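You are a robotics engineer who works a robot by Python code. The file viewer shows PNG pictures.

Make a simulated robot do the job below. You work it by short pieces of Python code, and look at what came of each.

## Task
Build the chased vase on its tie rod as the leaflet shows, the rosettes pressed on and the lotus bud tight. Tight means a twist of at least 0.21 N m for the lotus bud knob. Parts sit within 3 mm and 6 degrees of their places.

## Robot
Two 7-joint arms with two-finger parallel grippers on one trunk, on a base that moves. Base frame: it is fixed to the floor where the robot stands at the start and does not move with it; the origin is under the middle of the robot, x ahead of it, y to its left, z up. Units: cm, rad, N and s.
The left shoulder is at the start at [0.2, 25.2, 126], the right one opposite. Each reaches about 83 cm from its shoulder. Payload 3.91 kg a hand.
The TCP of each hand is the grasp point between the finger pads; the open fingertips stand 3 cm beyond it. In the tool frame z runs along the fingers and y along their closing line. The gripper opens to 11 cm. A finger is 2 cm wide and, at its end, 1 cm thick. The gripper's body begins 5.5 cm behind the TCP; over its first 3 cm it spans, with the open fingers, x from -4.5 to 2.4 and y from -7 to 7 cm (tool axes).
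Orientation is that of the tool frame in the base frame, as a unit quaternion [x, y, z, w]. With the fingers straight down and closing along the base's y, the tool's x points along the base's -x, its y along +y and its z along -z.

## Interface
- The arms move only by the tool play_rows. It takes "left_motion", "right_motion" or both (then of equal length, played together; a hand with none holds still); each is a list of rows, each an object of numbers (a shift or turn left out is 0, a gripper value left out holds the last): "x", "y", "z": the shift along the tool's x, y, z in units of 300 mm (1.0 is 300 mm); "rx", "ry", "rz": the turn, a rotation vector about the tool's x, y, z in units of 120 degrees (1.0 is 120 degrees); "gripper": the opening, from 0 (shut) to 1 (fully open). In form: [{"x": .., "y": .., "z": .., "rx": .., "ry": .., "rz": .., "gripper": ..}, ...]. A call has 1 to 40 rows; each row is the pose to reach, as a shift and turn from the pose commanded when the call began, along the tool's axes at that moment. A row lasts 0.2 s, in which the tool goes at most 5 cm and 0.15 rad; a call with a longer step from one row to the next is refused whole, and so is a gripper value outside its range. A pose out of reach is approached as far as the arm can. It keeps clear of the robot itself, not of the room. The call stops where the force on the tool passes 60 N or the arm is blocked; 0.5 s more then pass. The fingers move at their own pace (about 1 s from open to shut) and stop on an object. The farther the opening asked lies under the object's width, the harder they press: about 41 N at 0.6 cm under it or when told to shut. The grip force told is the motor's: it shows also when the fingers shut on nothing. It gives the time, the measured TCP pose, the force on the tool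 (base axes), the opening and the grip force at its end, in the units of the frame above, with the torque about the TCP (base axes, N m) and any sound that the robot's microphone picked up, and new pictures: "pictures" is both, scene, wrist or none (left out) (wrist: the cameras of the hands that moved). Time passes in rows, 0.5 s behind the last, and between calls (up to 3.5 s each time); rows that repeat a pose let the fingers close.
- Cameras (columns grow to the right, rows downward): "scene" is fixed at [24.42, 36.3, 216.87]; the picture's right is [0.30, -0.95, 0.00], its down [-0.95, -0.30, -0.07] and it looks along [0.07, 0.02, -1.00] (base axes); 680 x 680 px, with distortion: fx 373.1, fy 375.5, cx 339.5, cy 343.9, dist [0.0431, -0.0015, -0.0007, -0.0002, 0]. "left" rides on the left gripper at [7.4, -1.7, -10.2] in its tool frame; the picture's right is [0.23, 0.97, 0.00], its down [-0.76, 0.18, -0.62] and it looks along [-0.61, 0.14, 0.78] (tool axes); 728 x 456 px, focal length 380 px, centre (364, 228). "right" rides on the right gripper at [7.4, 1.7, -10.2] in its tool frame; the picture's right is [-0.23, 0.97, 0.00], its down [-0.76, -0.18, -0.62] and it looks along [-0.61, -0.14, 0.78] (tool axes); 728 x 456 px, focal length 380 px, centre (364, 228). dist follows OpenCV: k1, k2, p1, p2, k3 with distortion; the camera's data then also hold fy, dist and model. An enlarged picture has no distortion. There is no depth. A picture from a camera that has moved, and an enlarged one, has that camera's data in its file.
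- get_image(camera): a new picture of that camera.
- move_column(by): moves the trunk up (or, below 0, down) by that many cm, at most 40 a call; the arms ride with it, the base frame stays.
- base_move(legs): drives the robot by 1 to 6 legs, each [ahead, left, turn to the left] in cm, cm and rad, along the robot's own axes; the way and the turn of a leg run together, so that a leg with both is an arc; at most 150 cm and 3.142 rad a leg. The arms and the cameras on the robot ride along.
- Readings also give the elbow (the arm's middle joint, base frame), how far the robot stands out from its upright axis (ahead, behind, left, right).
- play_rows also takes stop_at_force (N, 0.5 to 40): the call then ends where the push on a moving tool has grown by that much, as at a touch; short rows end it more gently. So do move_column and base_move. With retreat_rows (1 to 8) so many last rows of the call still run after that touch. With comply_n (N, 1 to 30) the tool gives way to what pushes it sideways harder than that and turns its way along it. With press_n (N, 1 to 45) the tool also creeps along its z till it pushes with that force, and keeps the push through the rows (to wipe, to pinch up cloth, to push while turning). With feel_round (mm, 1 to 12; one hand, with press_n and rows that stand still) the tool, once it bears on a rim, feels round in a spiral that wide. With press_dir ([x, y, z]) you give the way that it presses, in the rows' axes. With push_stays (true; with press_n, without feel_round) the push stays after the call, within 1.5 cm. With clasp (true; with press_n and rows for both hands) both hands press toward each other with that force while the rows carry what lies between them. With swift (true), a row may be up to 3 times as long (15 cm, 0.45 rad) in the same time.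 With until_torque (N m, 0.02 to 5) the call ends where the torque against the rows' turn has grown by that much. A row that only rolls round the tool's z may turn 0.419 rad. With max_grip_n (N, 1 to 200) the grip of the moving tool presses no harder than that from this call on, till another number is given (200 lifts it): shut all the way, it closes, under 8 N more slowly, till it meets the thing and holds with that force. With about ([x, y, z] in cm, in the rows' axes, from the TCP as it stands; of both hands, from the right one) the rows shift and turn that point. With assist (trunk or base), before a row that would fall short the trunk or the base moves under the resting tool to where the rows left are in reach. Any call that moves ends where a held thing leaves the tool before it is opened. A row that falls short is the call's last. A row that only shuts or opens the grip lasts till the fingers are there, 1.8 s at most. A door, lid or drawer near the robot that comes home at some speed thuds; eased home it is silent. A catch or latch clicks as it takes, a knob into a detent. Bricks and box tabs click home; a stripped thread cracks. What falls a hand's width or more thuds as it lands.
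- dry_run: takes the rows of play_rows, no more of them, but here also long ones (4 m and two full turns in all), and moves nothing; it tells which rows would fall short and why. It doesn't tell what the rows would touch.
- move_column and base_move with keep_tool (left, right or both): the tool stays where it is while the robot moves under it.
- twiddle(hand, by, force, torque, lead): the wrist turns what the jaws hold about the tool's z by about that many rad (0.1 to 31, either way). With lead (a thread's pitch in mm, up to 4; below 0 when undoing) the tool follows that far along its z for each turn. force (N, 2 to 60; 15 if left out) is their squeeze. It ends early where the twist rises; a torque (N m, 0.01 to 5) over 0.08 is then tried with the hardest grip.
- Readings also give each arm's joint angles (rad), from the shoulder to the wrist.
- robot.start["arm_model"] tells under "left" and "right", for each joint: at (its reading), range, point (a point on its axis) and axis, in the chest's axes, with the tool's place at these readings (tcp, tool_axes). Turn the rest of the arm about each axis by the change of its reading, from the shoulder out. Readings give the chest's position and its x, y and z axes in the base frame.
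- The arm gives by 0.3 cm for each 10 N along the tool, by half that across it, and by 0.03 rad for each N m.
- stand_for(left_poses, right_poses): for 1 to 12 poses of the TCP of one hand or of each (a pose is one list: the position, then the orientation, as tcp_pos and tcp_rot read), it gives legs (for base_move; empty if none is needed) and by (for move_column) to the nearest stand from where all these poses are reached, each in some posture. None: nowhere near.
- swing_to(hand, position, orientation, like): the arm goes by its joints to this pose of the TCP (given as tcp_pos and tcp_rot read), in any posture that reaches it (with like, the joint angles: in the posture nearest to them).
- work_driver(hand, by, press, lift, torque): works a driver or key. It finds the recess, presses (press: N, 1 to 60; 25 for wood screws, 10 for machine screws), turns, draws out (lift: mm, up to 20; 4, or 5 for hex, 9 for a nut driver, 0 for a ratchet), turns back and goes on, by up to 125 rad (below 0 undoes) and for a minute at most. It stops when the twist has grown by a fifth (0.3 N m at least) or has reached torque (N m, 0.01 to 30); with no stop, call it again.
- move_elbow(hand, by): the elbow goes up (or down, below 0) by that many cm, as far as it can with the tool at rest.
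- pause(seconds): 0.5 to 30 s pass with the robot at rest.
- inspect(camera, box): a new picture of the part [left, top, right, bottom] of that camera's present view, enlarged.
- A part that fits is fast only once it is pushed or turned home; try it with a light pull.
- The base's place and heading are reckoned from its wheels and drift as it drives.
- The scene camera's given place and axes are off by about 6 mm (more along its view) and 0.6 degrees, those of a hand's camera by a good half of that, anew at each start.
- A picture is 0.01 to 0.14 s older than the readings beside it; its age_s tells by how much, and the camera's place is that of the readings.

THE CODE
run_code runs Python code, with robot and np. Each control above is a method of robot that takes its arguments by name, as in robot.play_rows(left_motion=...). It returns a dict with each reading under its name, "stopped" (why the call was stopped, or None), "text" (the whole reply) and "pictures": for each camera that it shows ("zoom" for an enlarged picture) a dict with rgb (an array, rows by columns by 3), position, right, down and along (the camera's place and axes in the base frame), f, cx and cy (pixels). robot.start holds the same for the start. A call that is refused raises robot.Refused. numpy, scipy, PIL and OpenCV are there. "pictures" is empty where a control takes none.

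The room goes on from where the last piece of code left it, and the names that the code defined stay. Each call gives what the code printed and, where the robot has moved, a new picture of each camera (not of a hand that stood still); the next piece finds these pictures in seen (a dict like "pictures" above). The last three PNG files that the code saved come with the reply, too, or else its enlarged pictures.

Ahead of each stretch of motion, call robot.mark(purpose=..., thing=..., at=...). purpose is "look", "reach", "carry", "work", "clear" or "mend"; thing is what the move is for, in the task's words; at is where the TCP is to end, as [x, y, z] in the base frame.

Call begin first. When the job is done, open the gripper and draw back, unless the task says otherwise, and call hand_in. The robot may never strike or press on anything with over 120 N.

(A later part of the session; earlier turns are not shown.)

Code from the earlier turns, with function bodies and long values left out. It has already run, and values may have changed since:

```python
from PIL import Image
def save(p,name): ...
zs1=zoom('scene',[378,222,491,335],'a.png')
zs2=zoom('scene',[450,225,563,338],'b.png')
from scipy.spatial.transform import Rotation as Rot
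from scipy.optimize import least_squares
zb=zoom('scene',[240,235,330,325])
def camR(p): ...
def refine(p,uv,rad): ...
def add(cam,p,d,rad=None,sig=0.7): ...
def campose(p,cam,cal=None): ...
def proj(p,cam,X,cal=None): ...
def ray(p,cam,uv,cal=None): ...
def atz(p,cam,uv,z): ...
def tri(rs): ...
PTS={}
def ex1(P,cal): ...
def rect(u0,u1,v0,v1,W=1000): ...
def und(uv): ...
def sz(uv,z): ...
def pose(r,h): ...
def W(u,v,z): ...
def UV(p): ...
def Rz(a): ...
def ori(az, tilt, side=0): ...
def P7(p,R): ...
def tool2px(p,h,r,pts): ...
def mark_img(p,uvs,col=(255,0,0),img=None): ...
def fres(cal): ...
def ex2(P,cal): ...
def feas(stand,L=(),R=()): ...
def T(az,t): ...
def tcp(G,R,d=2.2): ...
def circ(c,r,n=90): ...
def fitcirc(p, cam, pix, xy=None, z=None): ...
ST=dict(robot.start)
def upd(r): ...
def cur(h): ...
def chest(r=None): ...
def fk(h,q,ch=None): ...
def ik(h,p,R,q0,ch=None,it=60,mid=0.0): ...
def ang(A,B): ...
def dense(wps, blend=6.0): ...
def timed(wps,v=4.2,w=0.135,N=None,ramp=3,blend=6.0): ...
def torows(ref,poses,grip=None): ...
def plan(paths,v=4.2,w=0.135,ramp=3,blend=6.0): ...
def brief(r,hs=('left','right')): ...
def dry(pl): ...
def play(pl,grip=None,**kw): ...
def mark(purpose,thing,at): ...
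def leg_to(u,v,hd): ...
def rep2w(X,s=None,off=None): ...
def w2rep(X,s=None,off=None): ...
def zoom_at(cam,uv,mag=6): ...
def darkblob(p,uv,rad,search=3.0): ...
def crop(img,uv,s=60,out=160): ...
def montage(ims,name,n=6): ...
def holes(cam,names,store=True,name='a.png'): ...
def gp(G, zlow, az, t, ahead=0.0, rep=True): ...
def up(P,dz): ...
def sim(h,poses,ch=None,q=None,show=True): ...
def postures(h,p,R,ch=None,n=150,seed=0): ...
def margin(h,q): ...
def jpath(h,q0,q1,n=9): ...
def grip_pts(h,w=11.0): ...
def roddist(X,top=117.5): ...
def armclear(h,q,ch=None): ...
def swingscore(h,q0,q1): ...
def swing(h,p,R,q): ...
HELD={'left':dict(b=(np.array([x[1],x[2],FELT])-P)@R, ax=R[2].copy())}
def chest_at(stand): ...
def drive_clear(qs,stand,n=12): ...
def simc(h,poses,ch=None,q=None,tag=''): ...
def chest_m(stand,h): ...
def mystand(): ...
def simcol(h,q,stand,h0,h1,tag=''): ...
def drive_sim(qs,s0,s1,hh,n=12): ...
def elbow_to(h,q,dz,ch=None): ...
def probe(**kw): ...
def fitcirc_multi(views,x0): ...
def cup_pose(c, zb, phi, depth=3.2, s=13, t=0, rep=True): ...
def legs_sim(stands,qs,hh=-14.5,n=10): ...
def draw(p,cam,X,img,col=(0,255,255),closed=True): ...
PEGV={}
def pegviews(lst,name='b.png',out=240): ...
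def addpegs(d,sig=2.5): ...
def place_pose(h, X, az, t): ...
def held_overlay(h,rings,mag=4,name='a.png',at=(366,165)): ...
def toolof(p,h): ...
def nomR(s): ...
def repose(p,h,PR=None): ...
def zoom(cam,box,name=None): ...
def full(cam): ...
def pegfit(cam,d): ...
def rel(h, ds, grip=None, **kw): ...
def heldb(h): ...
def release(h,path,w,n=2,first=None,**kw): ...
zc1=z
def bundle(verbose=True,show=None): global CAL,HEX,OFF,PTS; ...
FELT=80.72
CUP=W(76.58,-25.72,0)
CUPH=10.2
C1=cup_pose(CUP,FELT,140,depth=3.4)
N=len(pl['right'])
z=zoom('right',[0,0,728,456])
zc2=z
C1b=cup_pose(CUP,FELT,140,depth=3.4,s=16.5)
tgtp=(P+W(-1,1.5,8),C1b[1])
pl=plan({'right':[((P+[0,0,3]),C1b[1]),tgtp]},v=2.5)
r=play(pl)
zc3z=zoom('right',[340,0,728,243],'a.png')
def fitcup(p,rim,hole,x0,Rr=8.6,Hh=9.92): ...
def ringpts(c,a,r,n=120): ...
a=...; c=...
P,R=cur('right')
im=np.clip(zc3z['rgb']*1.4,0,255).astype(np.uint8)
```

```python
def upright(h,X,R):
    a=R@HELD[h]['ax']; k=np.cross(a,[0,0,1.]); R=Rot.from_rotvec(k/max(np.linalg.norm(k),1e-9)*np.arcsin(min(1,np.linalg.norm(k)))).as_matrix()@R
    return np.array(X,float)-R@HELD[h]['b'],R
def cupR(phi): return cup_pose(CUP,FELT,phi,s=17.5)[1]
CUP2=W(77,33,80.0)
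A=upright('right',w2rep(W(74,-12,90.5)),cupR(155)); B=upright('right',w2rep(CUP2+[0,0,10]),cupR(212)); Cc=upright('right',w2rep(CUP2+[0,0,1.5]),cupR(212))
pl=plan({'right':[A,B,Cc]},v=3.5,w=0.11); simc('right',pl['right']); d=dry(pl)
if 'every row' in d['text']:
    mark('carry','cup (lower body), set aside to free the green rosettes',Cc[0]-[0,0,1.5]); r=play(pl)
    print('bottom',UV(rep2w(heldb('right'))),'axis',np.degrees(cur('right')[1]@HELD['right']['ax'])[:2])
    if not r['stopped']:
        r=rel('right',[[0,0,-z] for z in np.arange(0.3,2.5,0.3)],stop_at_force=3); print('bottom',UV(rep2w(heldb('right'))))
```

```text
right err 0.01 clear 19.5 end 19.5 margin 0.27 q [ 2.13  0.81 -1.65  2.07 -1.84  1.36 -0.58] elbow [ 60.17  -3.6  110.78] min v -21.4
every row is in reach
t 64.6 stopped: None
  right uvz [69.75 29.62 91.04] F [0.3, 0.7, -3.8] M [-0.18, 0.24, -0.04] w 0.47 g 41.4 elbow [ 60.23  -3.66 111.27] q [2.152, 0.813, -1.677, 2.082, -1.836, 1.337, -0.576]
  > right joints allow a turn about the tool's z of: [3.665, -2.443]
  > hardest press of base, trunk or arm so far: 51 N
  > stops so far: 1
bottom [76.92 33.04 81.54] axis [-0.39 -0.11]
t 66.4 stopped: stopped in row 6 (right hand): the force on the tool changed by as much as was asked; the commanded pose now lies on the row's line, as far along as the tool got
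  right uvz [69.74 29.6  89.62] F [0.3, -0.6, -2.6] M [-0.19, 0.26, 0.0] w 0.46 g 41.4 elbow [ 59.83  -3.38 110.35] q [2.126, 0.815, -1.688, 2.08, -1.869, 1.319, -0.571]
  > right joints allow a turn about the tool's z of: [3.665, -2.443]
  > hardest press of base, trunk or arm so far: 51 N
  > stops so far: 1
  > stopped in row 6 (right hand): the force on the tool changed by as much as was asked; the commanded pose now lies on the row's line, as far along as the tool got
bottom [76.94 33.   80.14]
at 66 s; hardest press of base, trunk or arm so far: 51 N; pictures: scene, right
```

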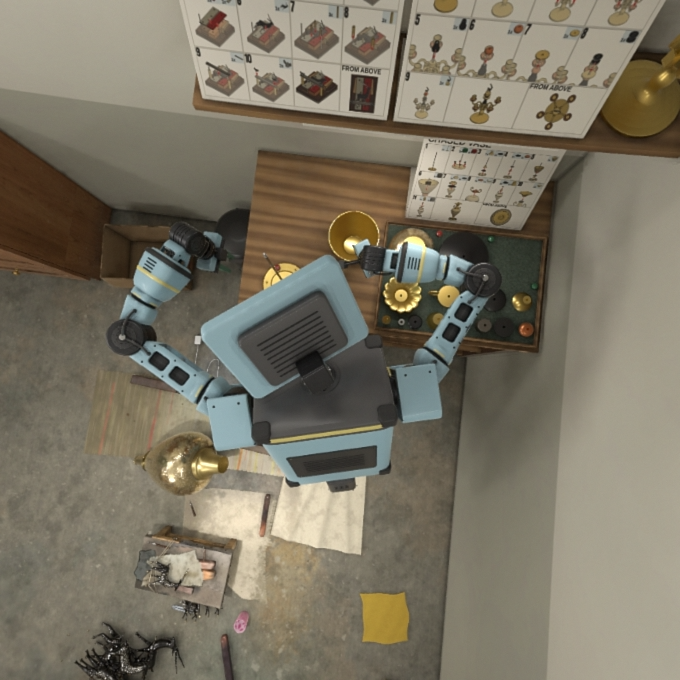

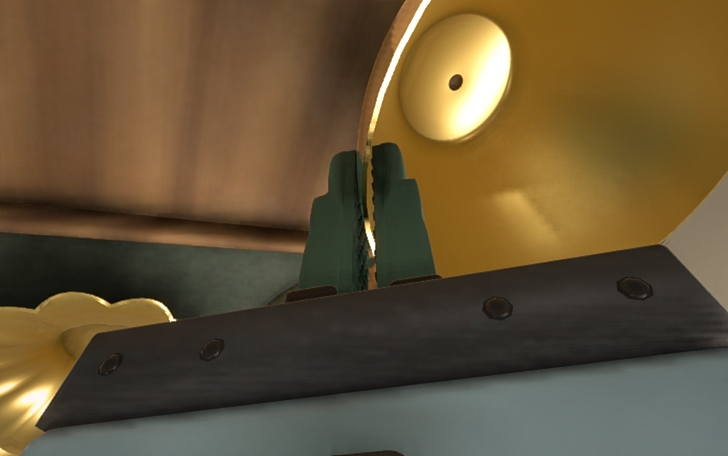

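```python
TABLE=80.12; CUP2=rep2w(heldb('right')); CUPHELD=dict(HELD['right'])
ZR=FELT+0.97
PTS['green1']=atz(zs2,'scene',(250,85),ZR); PTS['red1']=atz(zs1,'scene',(368.8,70.3),ZR); PTS['green2']=atz(zs2,'scene',(226,336.5),ZR); PTS['green3']=atz(zs2,'scene',(509.5,368.5),ZR); PTS['red3']=atz(zs1,'scene',(573,521.5),ZR)
for k in('green1','green2','green3','red1','red3'): print(k,UV(PTS[k]))
print('g2 by hand cam',UV(rep2w(atz(zc2,'right',(245,103),ZR))),UV(rep2w(atz(zc1,'right',(259,70),ZR))),'r3',UV(rep2w(atz(zc2,'right',(83,231),ZR))),UV(rep2w(atz(zc1,'right',(132,170),ZR))))
G=gp(PTS['green2'],FELT+0.25,10,22,0.7); P,R=cur('right')
path=[(P-R[:,2]*6.5,R),(W(66,4,99),T(50,18)),up(G,10),up(G,3)]
pl=plan({'right':path}); simc('right',pl['right']); d=dry(pl)
H=gp(W(50,46,0),TABLE+0.25,35,22,0.7)
ps=timed([cur('right')]+path+[(G[0],G[1],0),up(G,11),(up(H,11)[0],H[1]),H]); simc('right',ps); d=dry({'right':ps})
```

```text
green1 [ 84.21 -16.5   81.69]
green2 [ 68.84 -16.38  81.69]
green3 [ 68.78 -33.15  81.69]
red1 [84.37  2.19 81.69]
red3 [ 58.35 -12.42  81.69]
g2 by hand cam [ 68.87 -16.44  81.69] [ 68.97 -16.48  81.69] r3 [ 58.45 -12.53  81.69] [ 58.54 -12.55  81.69]
 right err 0.01 clear 19.6 end 45.7 margin 0.26 q [ 2.18  1.9  -1.79  1.88 -1.67  1.07  0.08] elbow [ 30.98 -21.92 108.71] min v -21.9
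every row is in reach
 right err 3.73 clear 10.4 end 10.4 margin 0.0 q [ 1.64  0.17 -1.54  2.21 -2.36  1.79  1.54] elbow [60.08 16.38 95.7 ] min v -21.9
right hand would fall short: row 28, 29, 30, 31, 32, 33, 34, 35, 36, 37, 38, 39, 40 (row 28: joint 4 at its end (1 is at the shoulder); short by 2.0 cm and 0.017 rad; another posture of the arm reaches the last pose; with assist the robot looks for a place from which the rows are in reach)
at 66 s; hardest press of base, trunk or arm so far: 51 N; pictures: scene
```

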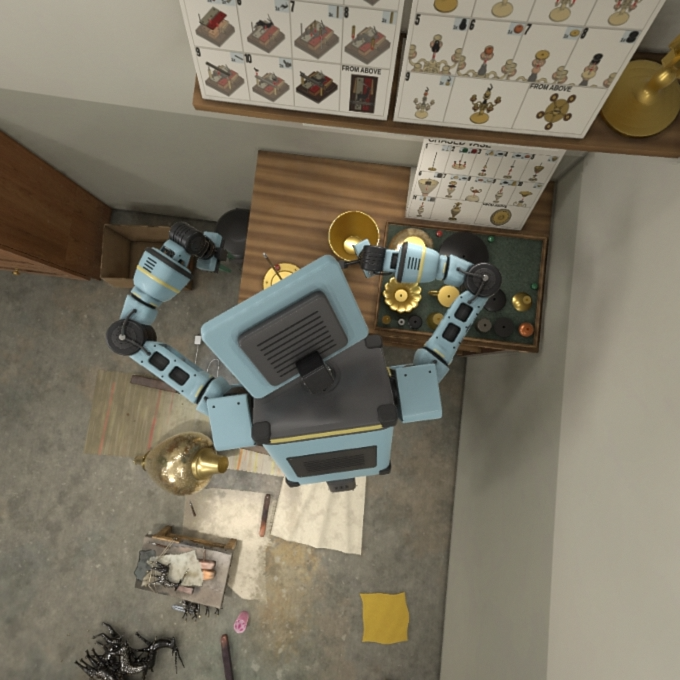

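```python
PTS['green2']=W(68.88,-16.43,ZR); PTS['red3']=W(58.44,-12.5,ZR)
G=gp(PTS['green2'],FELT+0.25,10,22,0.7); P,R=cur('right')
mark('clear','cup (lower body)',P-R[:,2]*6.5)
ps=[(P-[0,0,0.1],R)]*2+timed([(P,R),(P-R[:,2]*6.5,R),(W(66,4,99),T(50,18)),up(G,10),up(G,3)])
k=6; r=play({'right':ps[:k]},{'right':3.4}) if False else None
mark('reach','green rosette',G[0]); r=play({'right':ps},{'right':3.4})
def grasp(h,G,w,v=1.2,**kw):
    pl=plan({h:[G]},v=v,ramp=2); N=len(pl[h]); pl[h]+=[G,G]; r=play(pl,{h:[w]*(N+1)+[0]},**kw)
    print('  off',UV(cur(h)[0]-G[0]),np.degrees(ang(cur(h)[1],G[1])).round(2)); return r
def ros_overlay(h,k,name='a.png',mag=4):
    f=full(h); X=w2rep(PTS[k]); z=zoom_at(h,proj(f,h,X),mag); im=np.clip(z['rgb']*1.5,0,255).astype(np.uint8)
    draw(z,h,circ(X,1.04),im); draw(z,h,circ(X-[0,0,.97],1.04),im,(255,255,0)); Image.fromarray(im).save(name); return z
zz=ros_overlay('right','green2')
```

```text
t 71.5 stopped: None
  right uvz [ 68.45 -15.95  87.37] F [-0.6, 0.7, 0.3] M [0.0, 0.0, 0.0] w 3.39 g 0.0 elbow [ 31.24 -21.79 109.2 ] q [2.119, 1.887, -1.731, 1.88, -1.656, 1.066, 0.086]
  > right joints allow a turn about the tool's z of: [2.793, -2.967]
  > hardest press of base, trunk or arm so far: 51 N
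  > stops so far: 1
at 72 s; hardest press of base, trunk or arm so far: 51 N; pictures: scene, right, a.png
```

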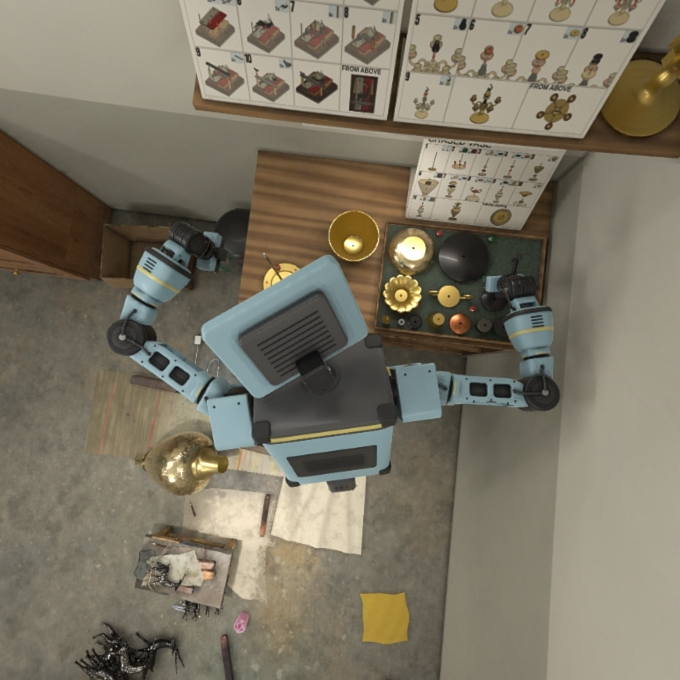

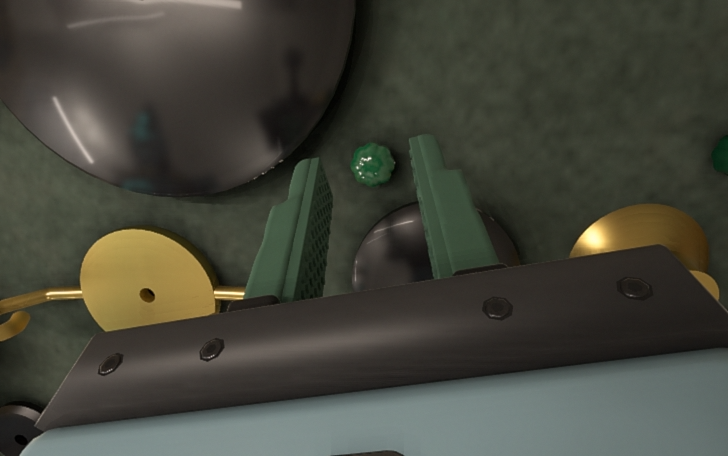

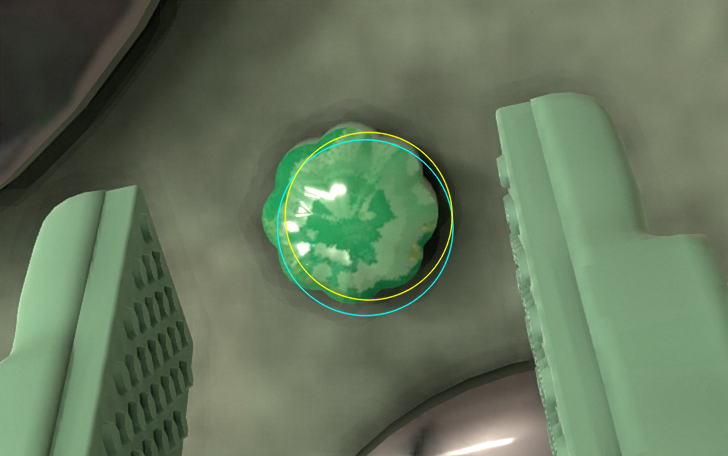

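```python
def fix(k,z,h,uv,zz=None): PTS[k]=rep2w(atz(z,h,uv,ZR if zz is None else zz)); print(k,UV(PTS[k]))
fix('green2',zz,'right',(350,217))
G=gp(PTS['green2'],FELT+0.25,10,22,0.7); mark('reach','green rosette',G[0]); r=grasp('right',G,3.4)
def set_held(h,X,zb,center_y=True):
    P,R=cur(h); b=(np.array([X[0],X[1],zb])-P)@R
    if center_y: b=b-[0,b[1],0]+[0,0,0]
    HELD[h]=dict(b=b,ax=R[2].copy()); print('held',HELD[h]['b'],HELD[h]['ax'],'low corner',min((P+R@[s,0,3])[2] for s in(-1,1)).round(2))
set_held('right',w2rep(PTS['green2']),FELT)
z,im=held_overlay('right',[(1.04,0),(1.04,0.97)],5,at=(366,180)); Image.fromarray(np.clip(im*1.5,0,255).astype(np.uint8)).save('a.png')
```

```text
green2 [ 69.02 -16.26  81.69]
t 73.4 stopped: None
  right uvz [ 68.46 -15.98  83.91] F [0.3, -0.4, -0.1] M [0.03, 0.0, 0.01] w 1.97 g 41.0 elbow [ 31.68 -21.6  108.62] q [2.117, 1.871, -1.833, 1.861, -1.677, 0.96, 0.089]
  > right joints allow a turn about the tool's z of: [2.793, -2.967]
  > hardest press of base, trunk or arm so far: 51 N
  > stops so far: 1
  off [ 0.04 -0.07 -0.22] 0.19
held [-0.39  0.    3.28] [ 0.38 -0.   -0.93] low corner 80.75
at 73 s; hardest press of base, trunk or arm so far: 51 N; pictures: scene, right, a.png
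```

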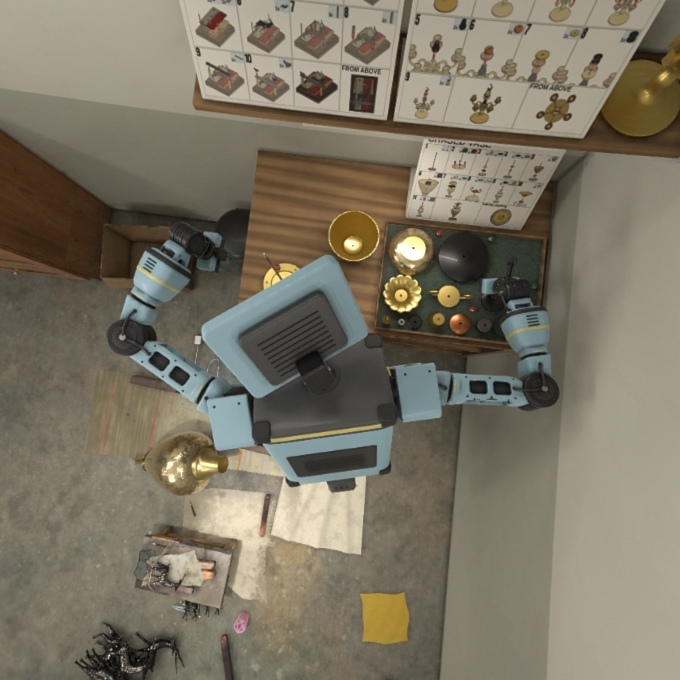

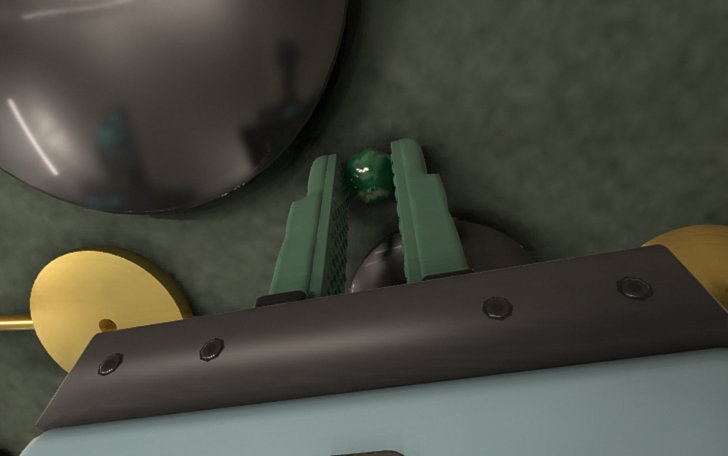

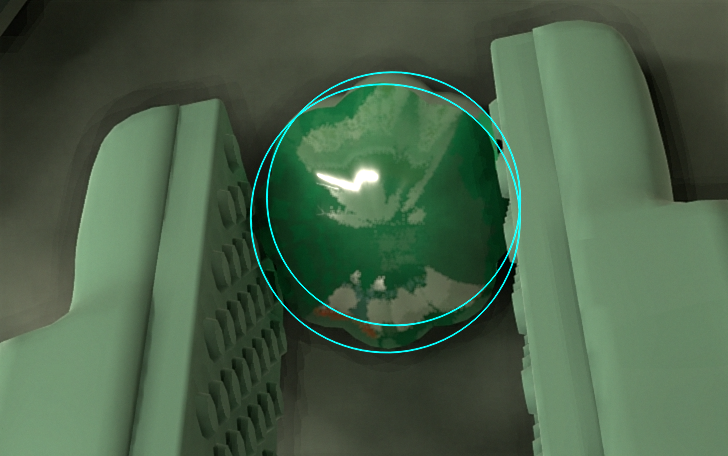

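```python
def simc(h,poses,ch=None,q=None,tag=''):
    q=np.array(ST[h+'_joint angles'] if q is None else q); worst=0; cl=1e9; mg=9; ev=1e9; ez=1e9
    for p,R in poses:
        q,e,a=ik(h,p,R,q,ch); worst=max(worst,e+10*a); cl=min(cl,armclear(h,q,ch)); mg=min(mg,margin(h,q)); el=UV(fk(h,q,ch)[2][3]); ev=min(ev,el[1])
        if el[0]>40: ez=min(ez,el[2])
    print(tag,h,'err',round(worst,2),'clear',round(cl,1),'end',round(armclear(h,q,ch),1),'margin',round(mg,2),'q',q,'elbow',el,'min v',round(ev,1),'min z',round(ez,1)); return q
def go(h,path,grip=None,minclear=1.5,**kw):
    pk={k:kw.pop(k) for k in('v','w','ramp','blend') if k in kw}
    pl=plan({h:path},**pk); simc(h,pl[h]); d=dry(pl)
    assert 'every row' in d['text'],'not in reach'
    return play(pl,{h:grip} if grip is not None else None,**kw)
SPOT=W(50,45.5,TABLE)
H=place_pose('right',w2rep(SPOT),35,22); P=cur('right')
path=[up(P,11),(W(64,14,96),T(25,22)),up(H,9),up(H,0.9)]
mark('carry','green rosette, passed to the left hand by way of the table',H[0]); r=go('right',path)
if not r['stopped']:
    r=rel('right',[[0,0,-z] for z in np.arange(0.3,1.6,0.25)],stop_at_force=2); print('bottom',UV(rep2w(heldb('right'))))
```

```text
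right err 1.36 clear 10.8 end 10.8 margin 0.02 q [ 1.68  0.18 -1.54  2.24 -2.32  1.8   1.56] elbow [60.65 16.22 96.35] min v -21.9 min z 96.4
right hand would fall short: row 13, 14, 15, 16, 17, 18, 19 (row 13: joint 4 at its end (1 is at the shoulder); short by 2.1 cm and 0.017 rad; another posture of the arm reaches the last pose; with assist the robot looks for a place from which the rows are in reach)
Traceback (most recent call last):
  File "code64", line 16, in <module>
    mark('carry','green rosette, passed to the left hand by way of the table',H[0]); r=go('right',path)
                                                                                       ~~^^^^^^^^^^^^^^
  File "code64", line 11, in go
    assert 'every row' in d['text'],'not in reach'
           ^^^^^^^^^^^^^^^^^^^^^^^^
AssertionError: not in reach
at 73 s; hardest press of base, trunk or arm so far: 51 N; pictures: scene
```

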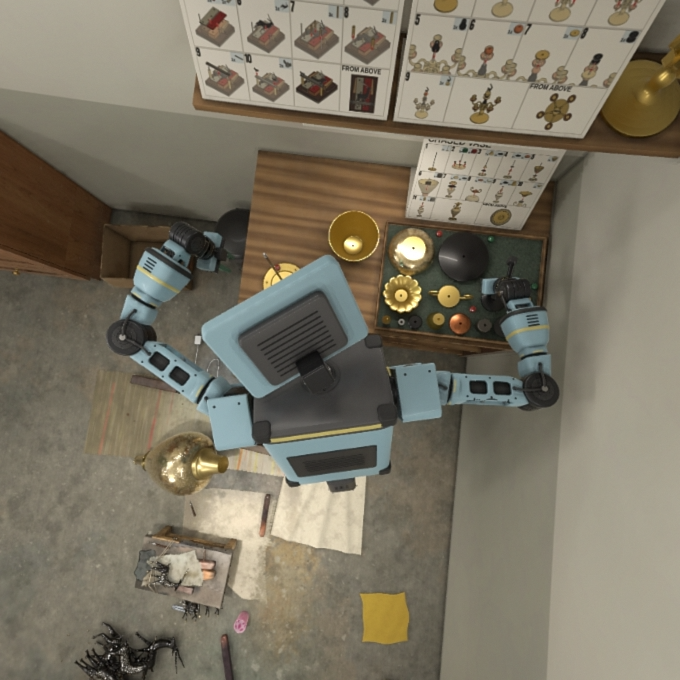

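```python
path=[up(P,11),(W(67,10,97),T(20,10)),(W(59,33,96),T(30,12)),up(H,7),up(H,0.9)]
mark('carry','green rosette, passed to the left hand by way of the table',H[0]); r=go('right',path)
if not r['stopped']:
    r=rel('right',[[0,0,-z] for z in np.arange(0.3,1.6,0.25)],stop_at_force=2); print('bottom',UV(rep2w(heldb('right'))))
```

```text
right err 0.01 clear 10.8 end 10.8 margin 0.18 q [ 2.02  0.15 -1.8   2.24 -2.15  1.51  1.79] elbow [ 63.06  17.93 106.72] min v -21.9 min z 106.7
every row is in reach
t 78.5 stopped: None
  right uvz [48.79 45.41 84.5 ] F [0.3, -0.7, 0.7] M [-0.02, -0.01, 0.02] w 1.97 g 40.8 elbow [ 63.25  18.51 107.85] q [2.049, 0.138, -1.815, 2.243, -2.136, 1.484, 1.81]
  > right joints allow a turn about the tool's z of: [1.571, -3.316]
  > hardest press of base, trunk or arm so far: 51 N
  > stops so far: 1
t 80.3 stopped: stopped in row 6 (right hand): the force on the tool changed by as much as was asked; the commanded pose now lies on the row's line, as far along as the tool got
  right uvz [48.98 45.42 83.17] F [-0.5, 0.5, -0.2] M [0.0, -0.01, 0.02] w 1.97 g 40.9 elbow [ 62.83  18.14 106.82] q [2.025, 0.138, -1.84, 2.232, -2.176, 1.475, 1.812]
  > right joints allow a turn about the tool's z of: [1.745, -2.967]
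  > hardest press of base, trunk or arm so far: 51 N
  > stops so far: 1
  > stopped in row 6 (right hand): the force on the tool changed by as much as was asked; the commanded pose now lies on the row's line, as far along as the tool got
bottom [49.65 45.48 79.98]
at 80 s; hardest press of base, trunk or arm so far: 51 N; pictures: scene, right
```

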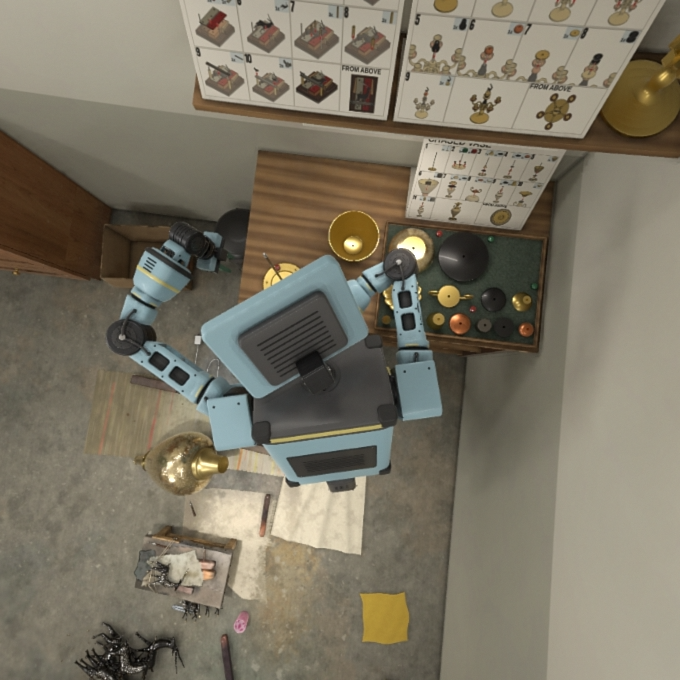

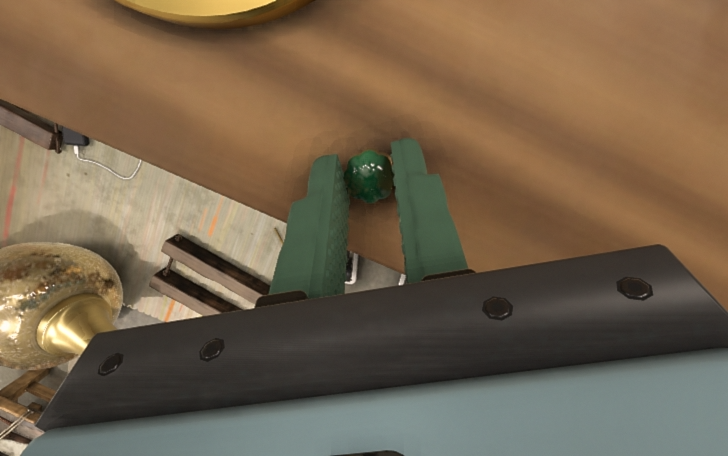

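```python
TABLE=80.0
PTS['green2']=rep2w(heldb('right'))*[1,1,0]+[0,0,TABLE+0.97]
P=cur('right'); G1=gp(PTS['green1'],FELT+0.3,-8,22,0.7); GL=gp(PTS['green2'],TABLE+0.25,140,-14,0.85)
pR=[P]*2+timed([P,up(P,8),(W(59,33,96),T(30,12)),(W(72,6,96),T(5,15)),up(G1,8),up(G1,3)])
pL=timed([cur('left'),(W(47,69,95),T(115,-12)),(W(45,55,93),T(135,-12)),up(GL,6),up(GL,3)],v=3)
pL=[cur('left')]*(len(pR)-len(pL))+pL; print(len(pR))
print('hands apart',min(np.linalg.norm(a[0]-b[0]) for a,b in zip(pL,pR)))
pl={'left':pL,'right':pR}; simc('left',pL); simc('right',pR); d=dry(pl); assert 'every row' in d['text']
mark('reach','green rosettes',G1[0]); r=play(pl,{'left':3.4,'right':3.2})
zzR=ros_overlay('right','green1','a.png'); zzL=ros_overlay('left','green2','b.png')
```

```text
25
hands apart 32.29309217935595
 left err 0.18 clear 6.2 end 6.2 margin 0.0 q [ 2.21  0.43 -1.87  2.34  1.26 -1.18  1.03] elbow [ 45.13  79.04 112.9 ] min v 79.0 min z 112.9
 right err 0.01 clear 10.9 end 45.7 margin 0.2 q [ 2.06  1.42 -1.7   1.37 -1.68  1.06  0.38] elbow [ 46.18 -17.89 109.36] min v -18.8 min z 106.9
every row is in reach
t 85.0 stopped: None
  left uvz [45.66 57.78 93.29] F [0.3, -0.7, 0.2] M [-0.05, 0.0, 0.03] w 3.44 g 0.1 elbow [ 32.83  89.62 115.63] q [2.351, 0.911, -1.78, 2.508, 1.576, -1.253, 0.485]
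  right uvz [76.56 -3.33 94.76] F [0.2, -0.1, 0.1] M [0.04, 0.03, 0.03] w 3.15 g 0.2 elbow [ 43.93 -18.76 110.7 ] q [2.107, 1.485, -1.513, 1.861, -1.737, 1.395, 0.644]
  > left hand out of reach, approached as far as the arm can: row 19 (row 19: joint 4 at its end (1 is at the shoulder); short by 1.9 cm and 0.052 rad)
  > left joints allow a turn about the tool's z of: [3.491, -2.443]
  > right joints allow a turn about the tool's z of: [2.269, -3.665]
  > hardest press of base, trunk or arm so far: 51 N
  > stops so far: 1
at 85 s; hardest press of base, trunk or arm so far: 51 N; pictures: scene, right, left, a.png, b.png
```

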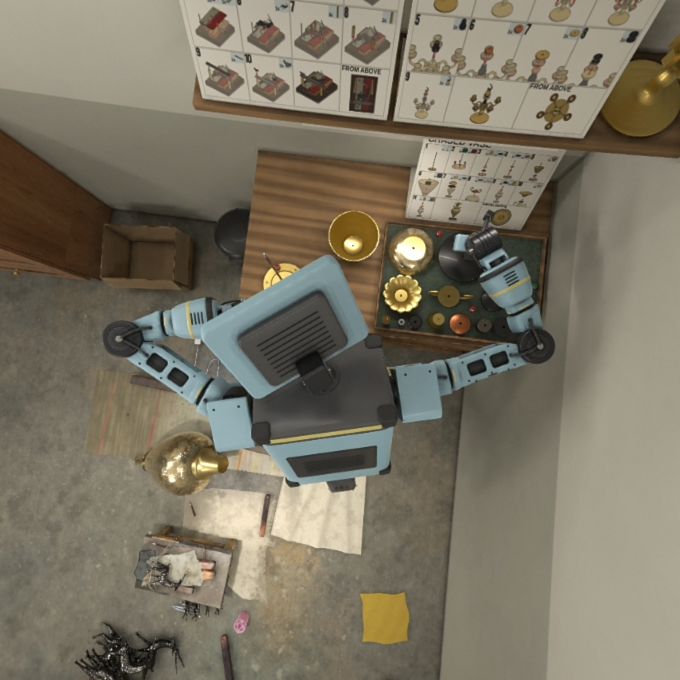

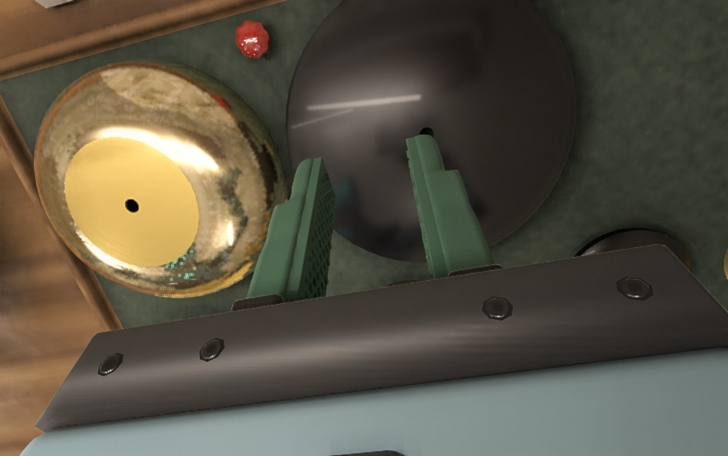

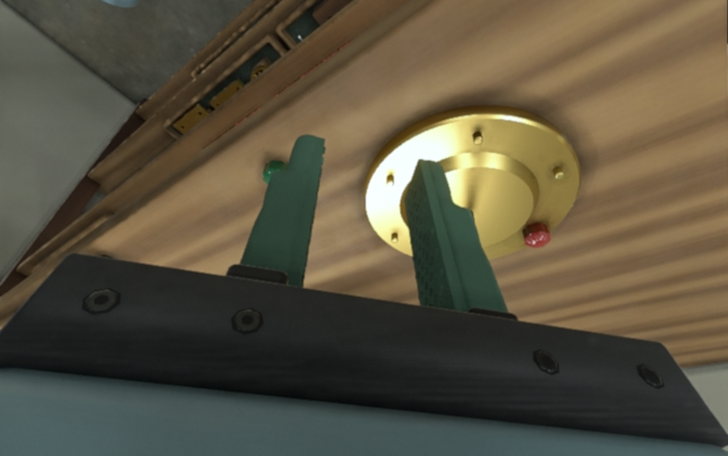

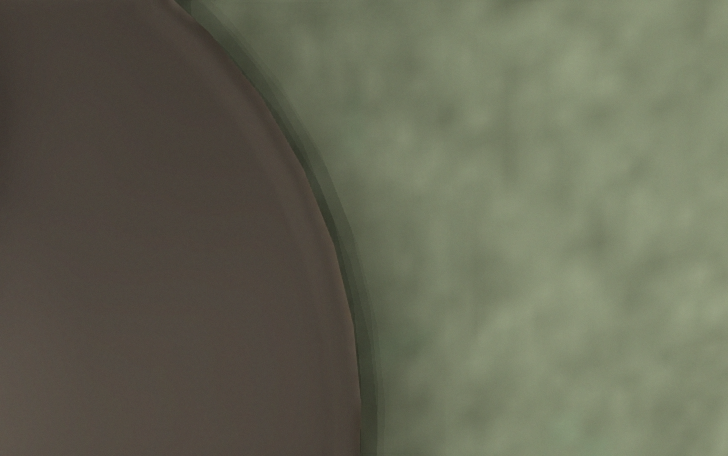

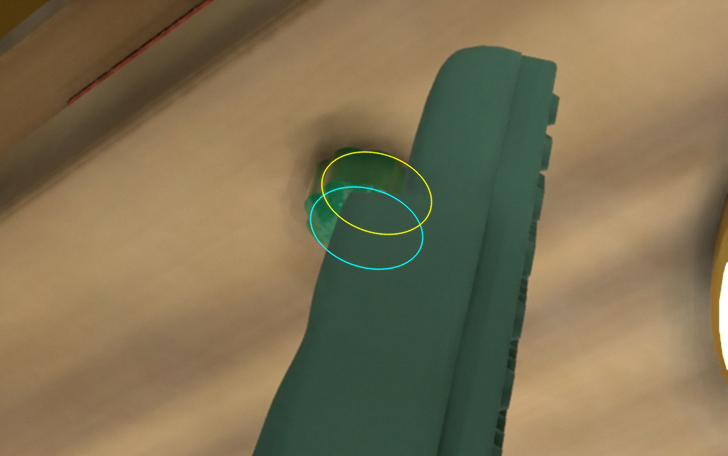

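```python
holes('right',['dome'],name='c.png')
zr1_=ros_overlay('right','red1','c.png')
pl=plan({'left':[up(GL,6),up(GL,3)],'right':[up(G1,8),up(G1,3)]},v=3.5); simc('left',pl['left']); simc('right',pl['right']); d=dry(pl); assert 'every row' in d['text']
mark('reach','green rosettes',G1[0]); r=play(pl)
zzR=ros_overlay('right','green1','a.png'); zzL=ros_overlay('left','green2','b.png')
```

```text
left err 0.0 clear 6.2 end 6.2 margin 0.01 q [ 2.18  0.44 -1.85  2.34  1.24 -1.2   1.02] elbow [ 44.98  79.21 112.25] min v 79.2 min z 112.2
 right err 0.01 clear 45.8 end 45.8 margin 0.62 q [ 1.97  1.42 -1.6   1.36 -1.7   1.06  0.38] elbow [ 46.17 -17.94 109.25] min v -19.0 min z 109.2
every row is in reach
t 87.9 stopped: None
  left uvz [49.54 46.13 86.3 ] F [0.2, -0.5, 0.3] M [-0.02, 0.0, -0.02] w 3.44 g 0.1 elbow [ 45.13  79.01 112.17] q [2.175, 0.428, -1.847, 2.33, 1.243, -1.213, 1.016]
  right uvz [ 83.7  -15.75  86.67] F [0.4, 0.2, -0.1] M [-0.03, 0.01, -0.01] w 3.15 g 0.1 elbow [ 46.04 -17.66 109.01] q [1.974, 1.419, -1.616, 1.363, -1.693, 1.051, 0.384]
  > left joints allow a turn about the tool's z of: [4.363, -2.094]
  > right joints allow a turn about the tool's z of: [2.618, -3.316]
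  > hardest press of base, trunk or arm so far: 51 N
  > stops so far: 1
at 88 s; hardest press of base, trunk or arm so far: 51 N; pictures: scene, right, left, c.png, a.png, b.png
```

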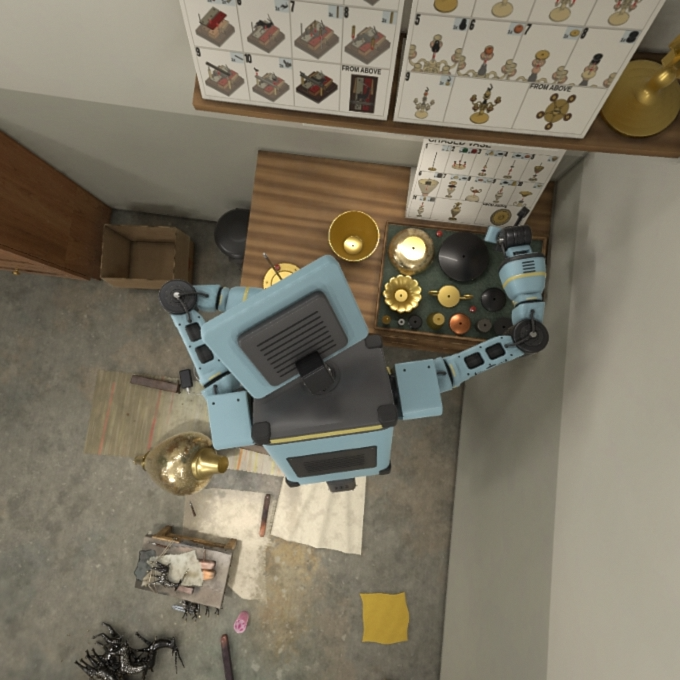

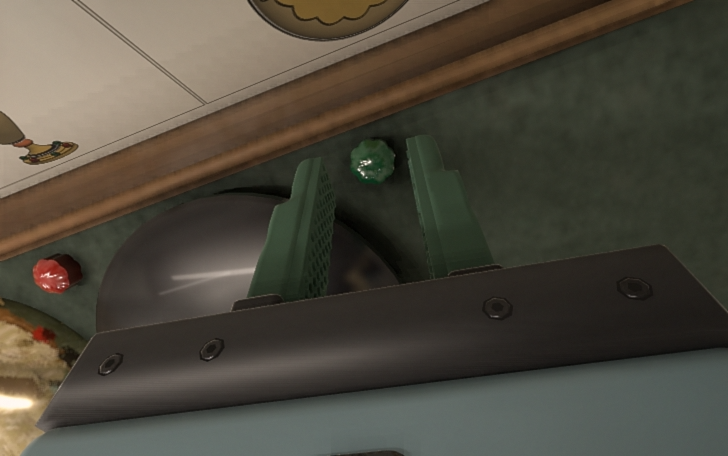

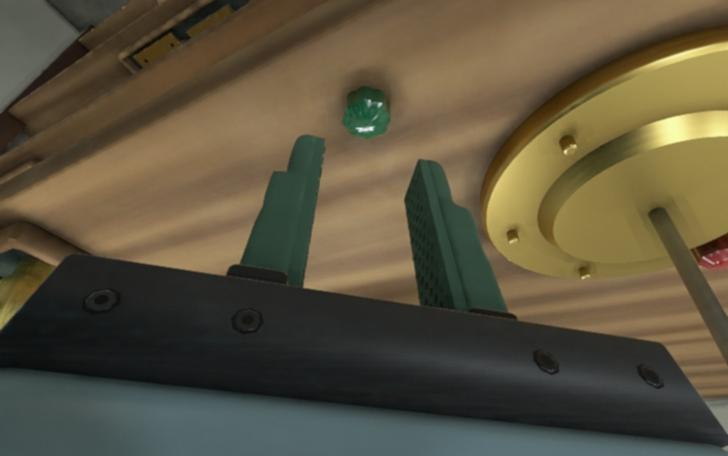

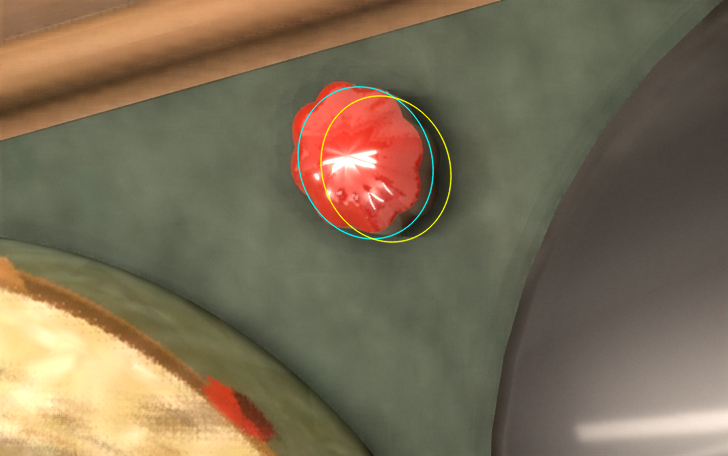

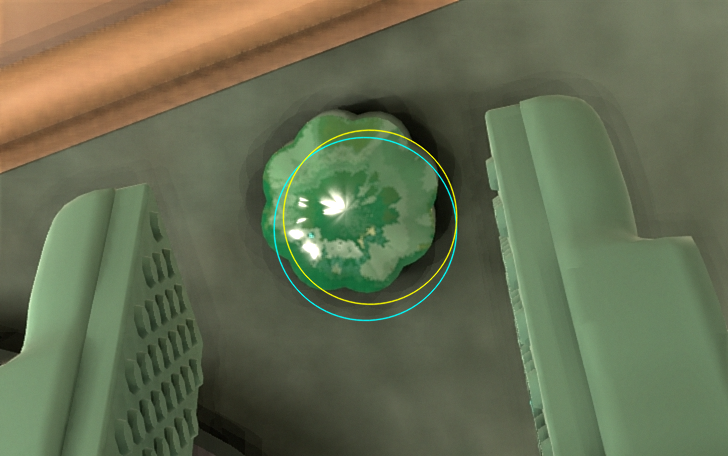

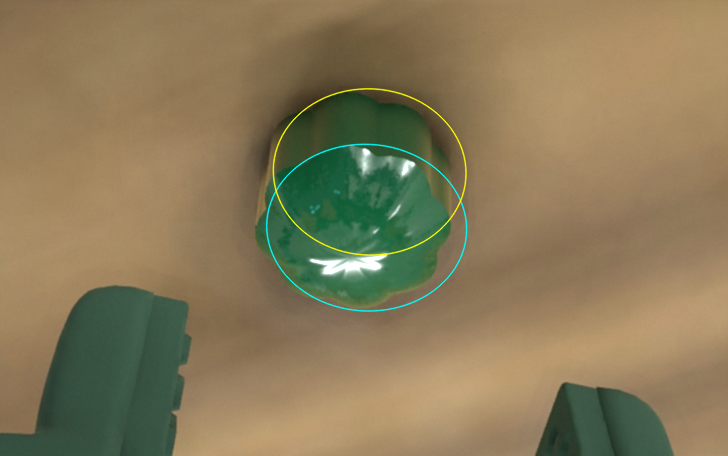

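```python
fix('green1',zzR,'right',(350,203)); fix('green2',zzL,'left',(353,227),TABLE+0.97); fix('red1',zr1_,'right',(357,158))
G1=gp(PTS['green1'],FELT+0.3,-8,22,0.7); GL=gp(PTS['green2'],TABLE+0.3,140,-14,0.85)
pl=plan({'left':[GL],'right':[G1]},v=1.2,ramp=2); N=len(pl['left']); pl['left']+=[GL,GL]; pl['right']+=[G1,G1]
mark('reach','green rosettes',G1[0]); r=play(pl,{'left':[3.4]*(N+1)+[0],'right':[3.2]*(N+1)+[0]})
set_held('right',w2rep(PTS['green1']),FELT); set_held('left',w2rep(PTS['green2']),TABLE)
def hv(h,name,at=None):
    z,im=held_overlay(h,[(1.04,0),(1.04,0.97)],5,name=None,at=at or ((366,180) if h=='right' else (366,165))); Image.fromarray(np.clip(im*1.5,0,255).astype(np.uint8)).save(name); return z
zhR=hv('right','a.png'); zhL=hv('left','b.png')
```

```text
green1 [ 84.56 -16.45  81.69]
green2 [49.54 45.39 80.97]
red1 [84.47  2.29 81.69]
t 90.4 stopped: None
  left uvz [48.97 46.39 83.51] F [-0.3, 0.6, 0.2] M [0.0, 0.01, 0.0] w 1.97 g 41.3 elbow [ 45.37  78.99 110.02] q [2.11, 0.431, -1.892, 2.325, 1.152, -1.197, 1.037]
  right uvz [ 83.88 -15.7   84.34] F [0.2, -0.2, 0.0] M [-0.02, -0.01, -0.02] w 1.99 g 40.4 elbow [ 46.68 -17.17 108.6 ] q [1.925, 1.395, -1.63, 1.332, -1.695, 0.988, 0.387]
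  > left joints allow a turn about the tool's z of: [4.887, -2.443]
  > right joints allow a turn about the tool's z of: [2.618, -3.316]
  > hardest press of base, trunk or arm so far: 51 N
  > stops so far: 1
held [-0.47  0.    3.72] [ 0.38  0.   -0.93] low corner 81.18
held [0.06 0.   3.6 ] [-0.24 -0.   -0.97] low corner 80.36
at 90 s; hardest press of base, trunk or arm so far: 51 N; pictures: scene, right, left, a.png, b.png
```

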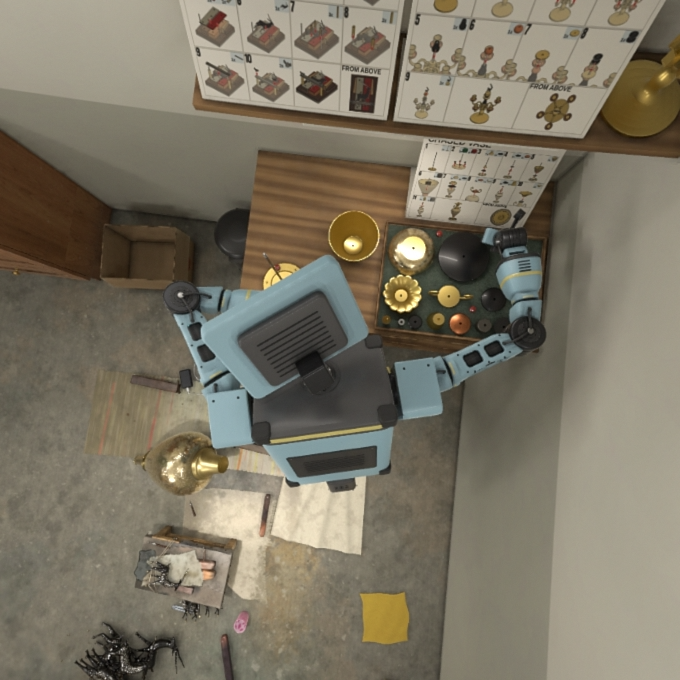

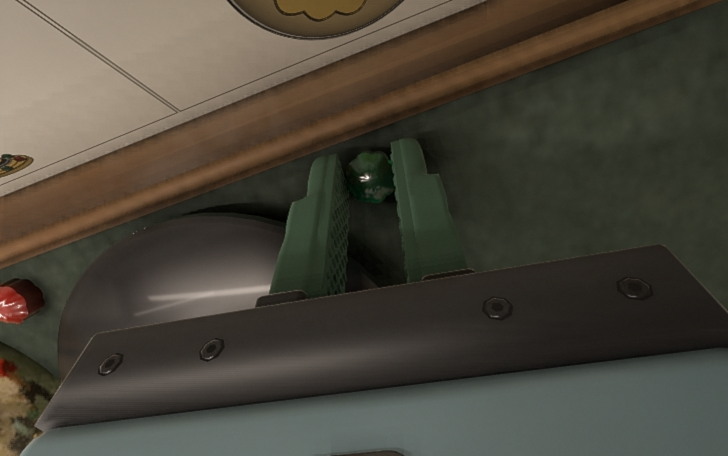

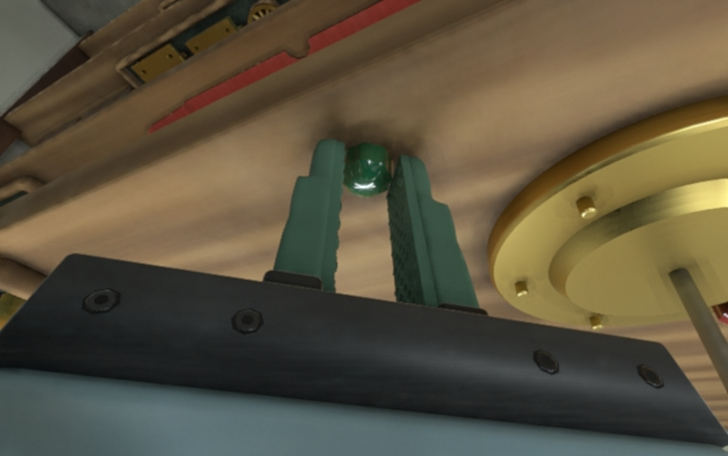

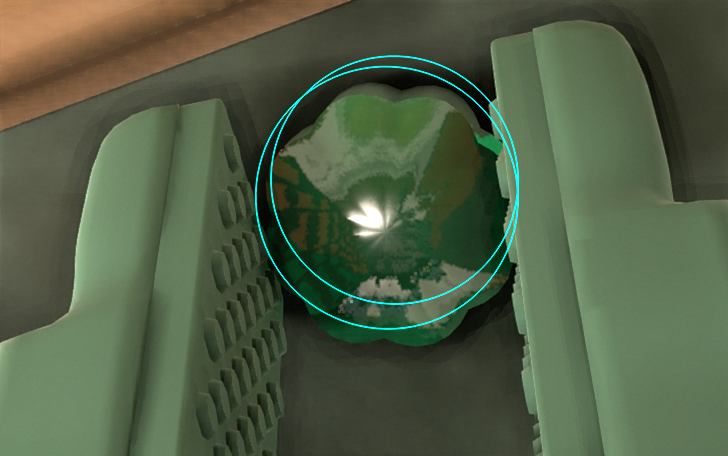

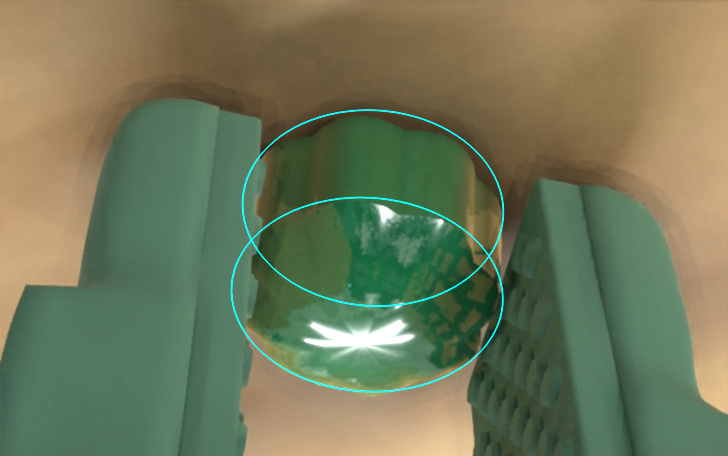

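```python
def fix_held(h,z,uv,hh=0.97):
    P,R=z['tool']; a=R@HELD[h]['ax']; c=P+R@HELD[h]['b']+a*hh; C,d=ray(z,h,uv); X=C+d*((c-C)@a)/(d@a)
    HELD[h]['b']=(X-a*hh-P)@R; print(h,'held',HELD[h]['b'])
fix_held('right',zhR,(388,222)); fix_held('left',zhL,(369,297))
gA=place_pose('left',w2rep(PTS['pegA']),98,-14); P=cur('left')
path=[up(P,4.5),(W(48.5,57,89),T(125,-12)),(W(51,66,89),T(110,-13)),up(gA,3.6),up(gA,2)]
mark('carry','green rosette',gA[0]); r=go('left',path,v=3,blend=4)
pegviews([('left','pegA'),('left','pegF'),('left','pegE'),('left','pegC')]); zhL=hv('left','a.png')
```

```text
right held [-0.63 -0.02  3.65]
left held [0.09 0.01 3.6 ]
 left err 0.0 clear 3.5 end 3.5 margin 0.11 q [ 2.21  0.81 -1.87  1.89  1.74 -1.15 -0.67] elbow [ 36.07  87.94 112.51] min v 79.2 min z 110.2
every row is in reach
t 93.6 stopped: None
  left uvz [59.71 63.74 87.34] F [-0.2, 0.0, 0.8] M [-0.04, 0.0, 0.0] w 1.97 g 41.1 elbow [ 36.45  88.11 111.84] q [2.208, 0.806, -1.854, 1.885, 1.745, -1.168, -0.665]
  > left joints allow a turn about the tool's z of: [2.269, -3.84]
  > hardest press of base, trunk or arm so far: 51 N
  > stops so far: 1
at 94 s; hardest press of base, trunk or arm so far: 51 N; pictures: scene, left, b.png, a.png
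```

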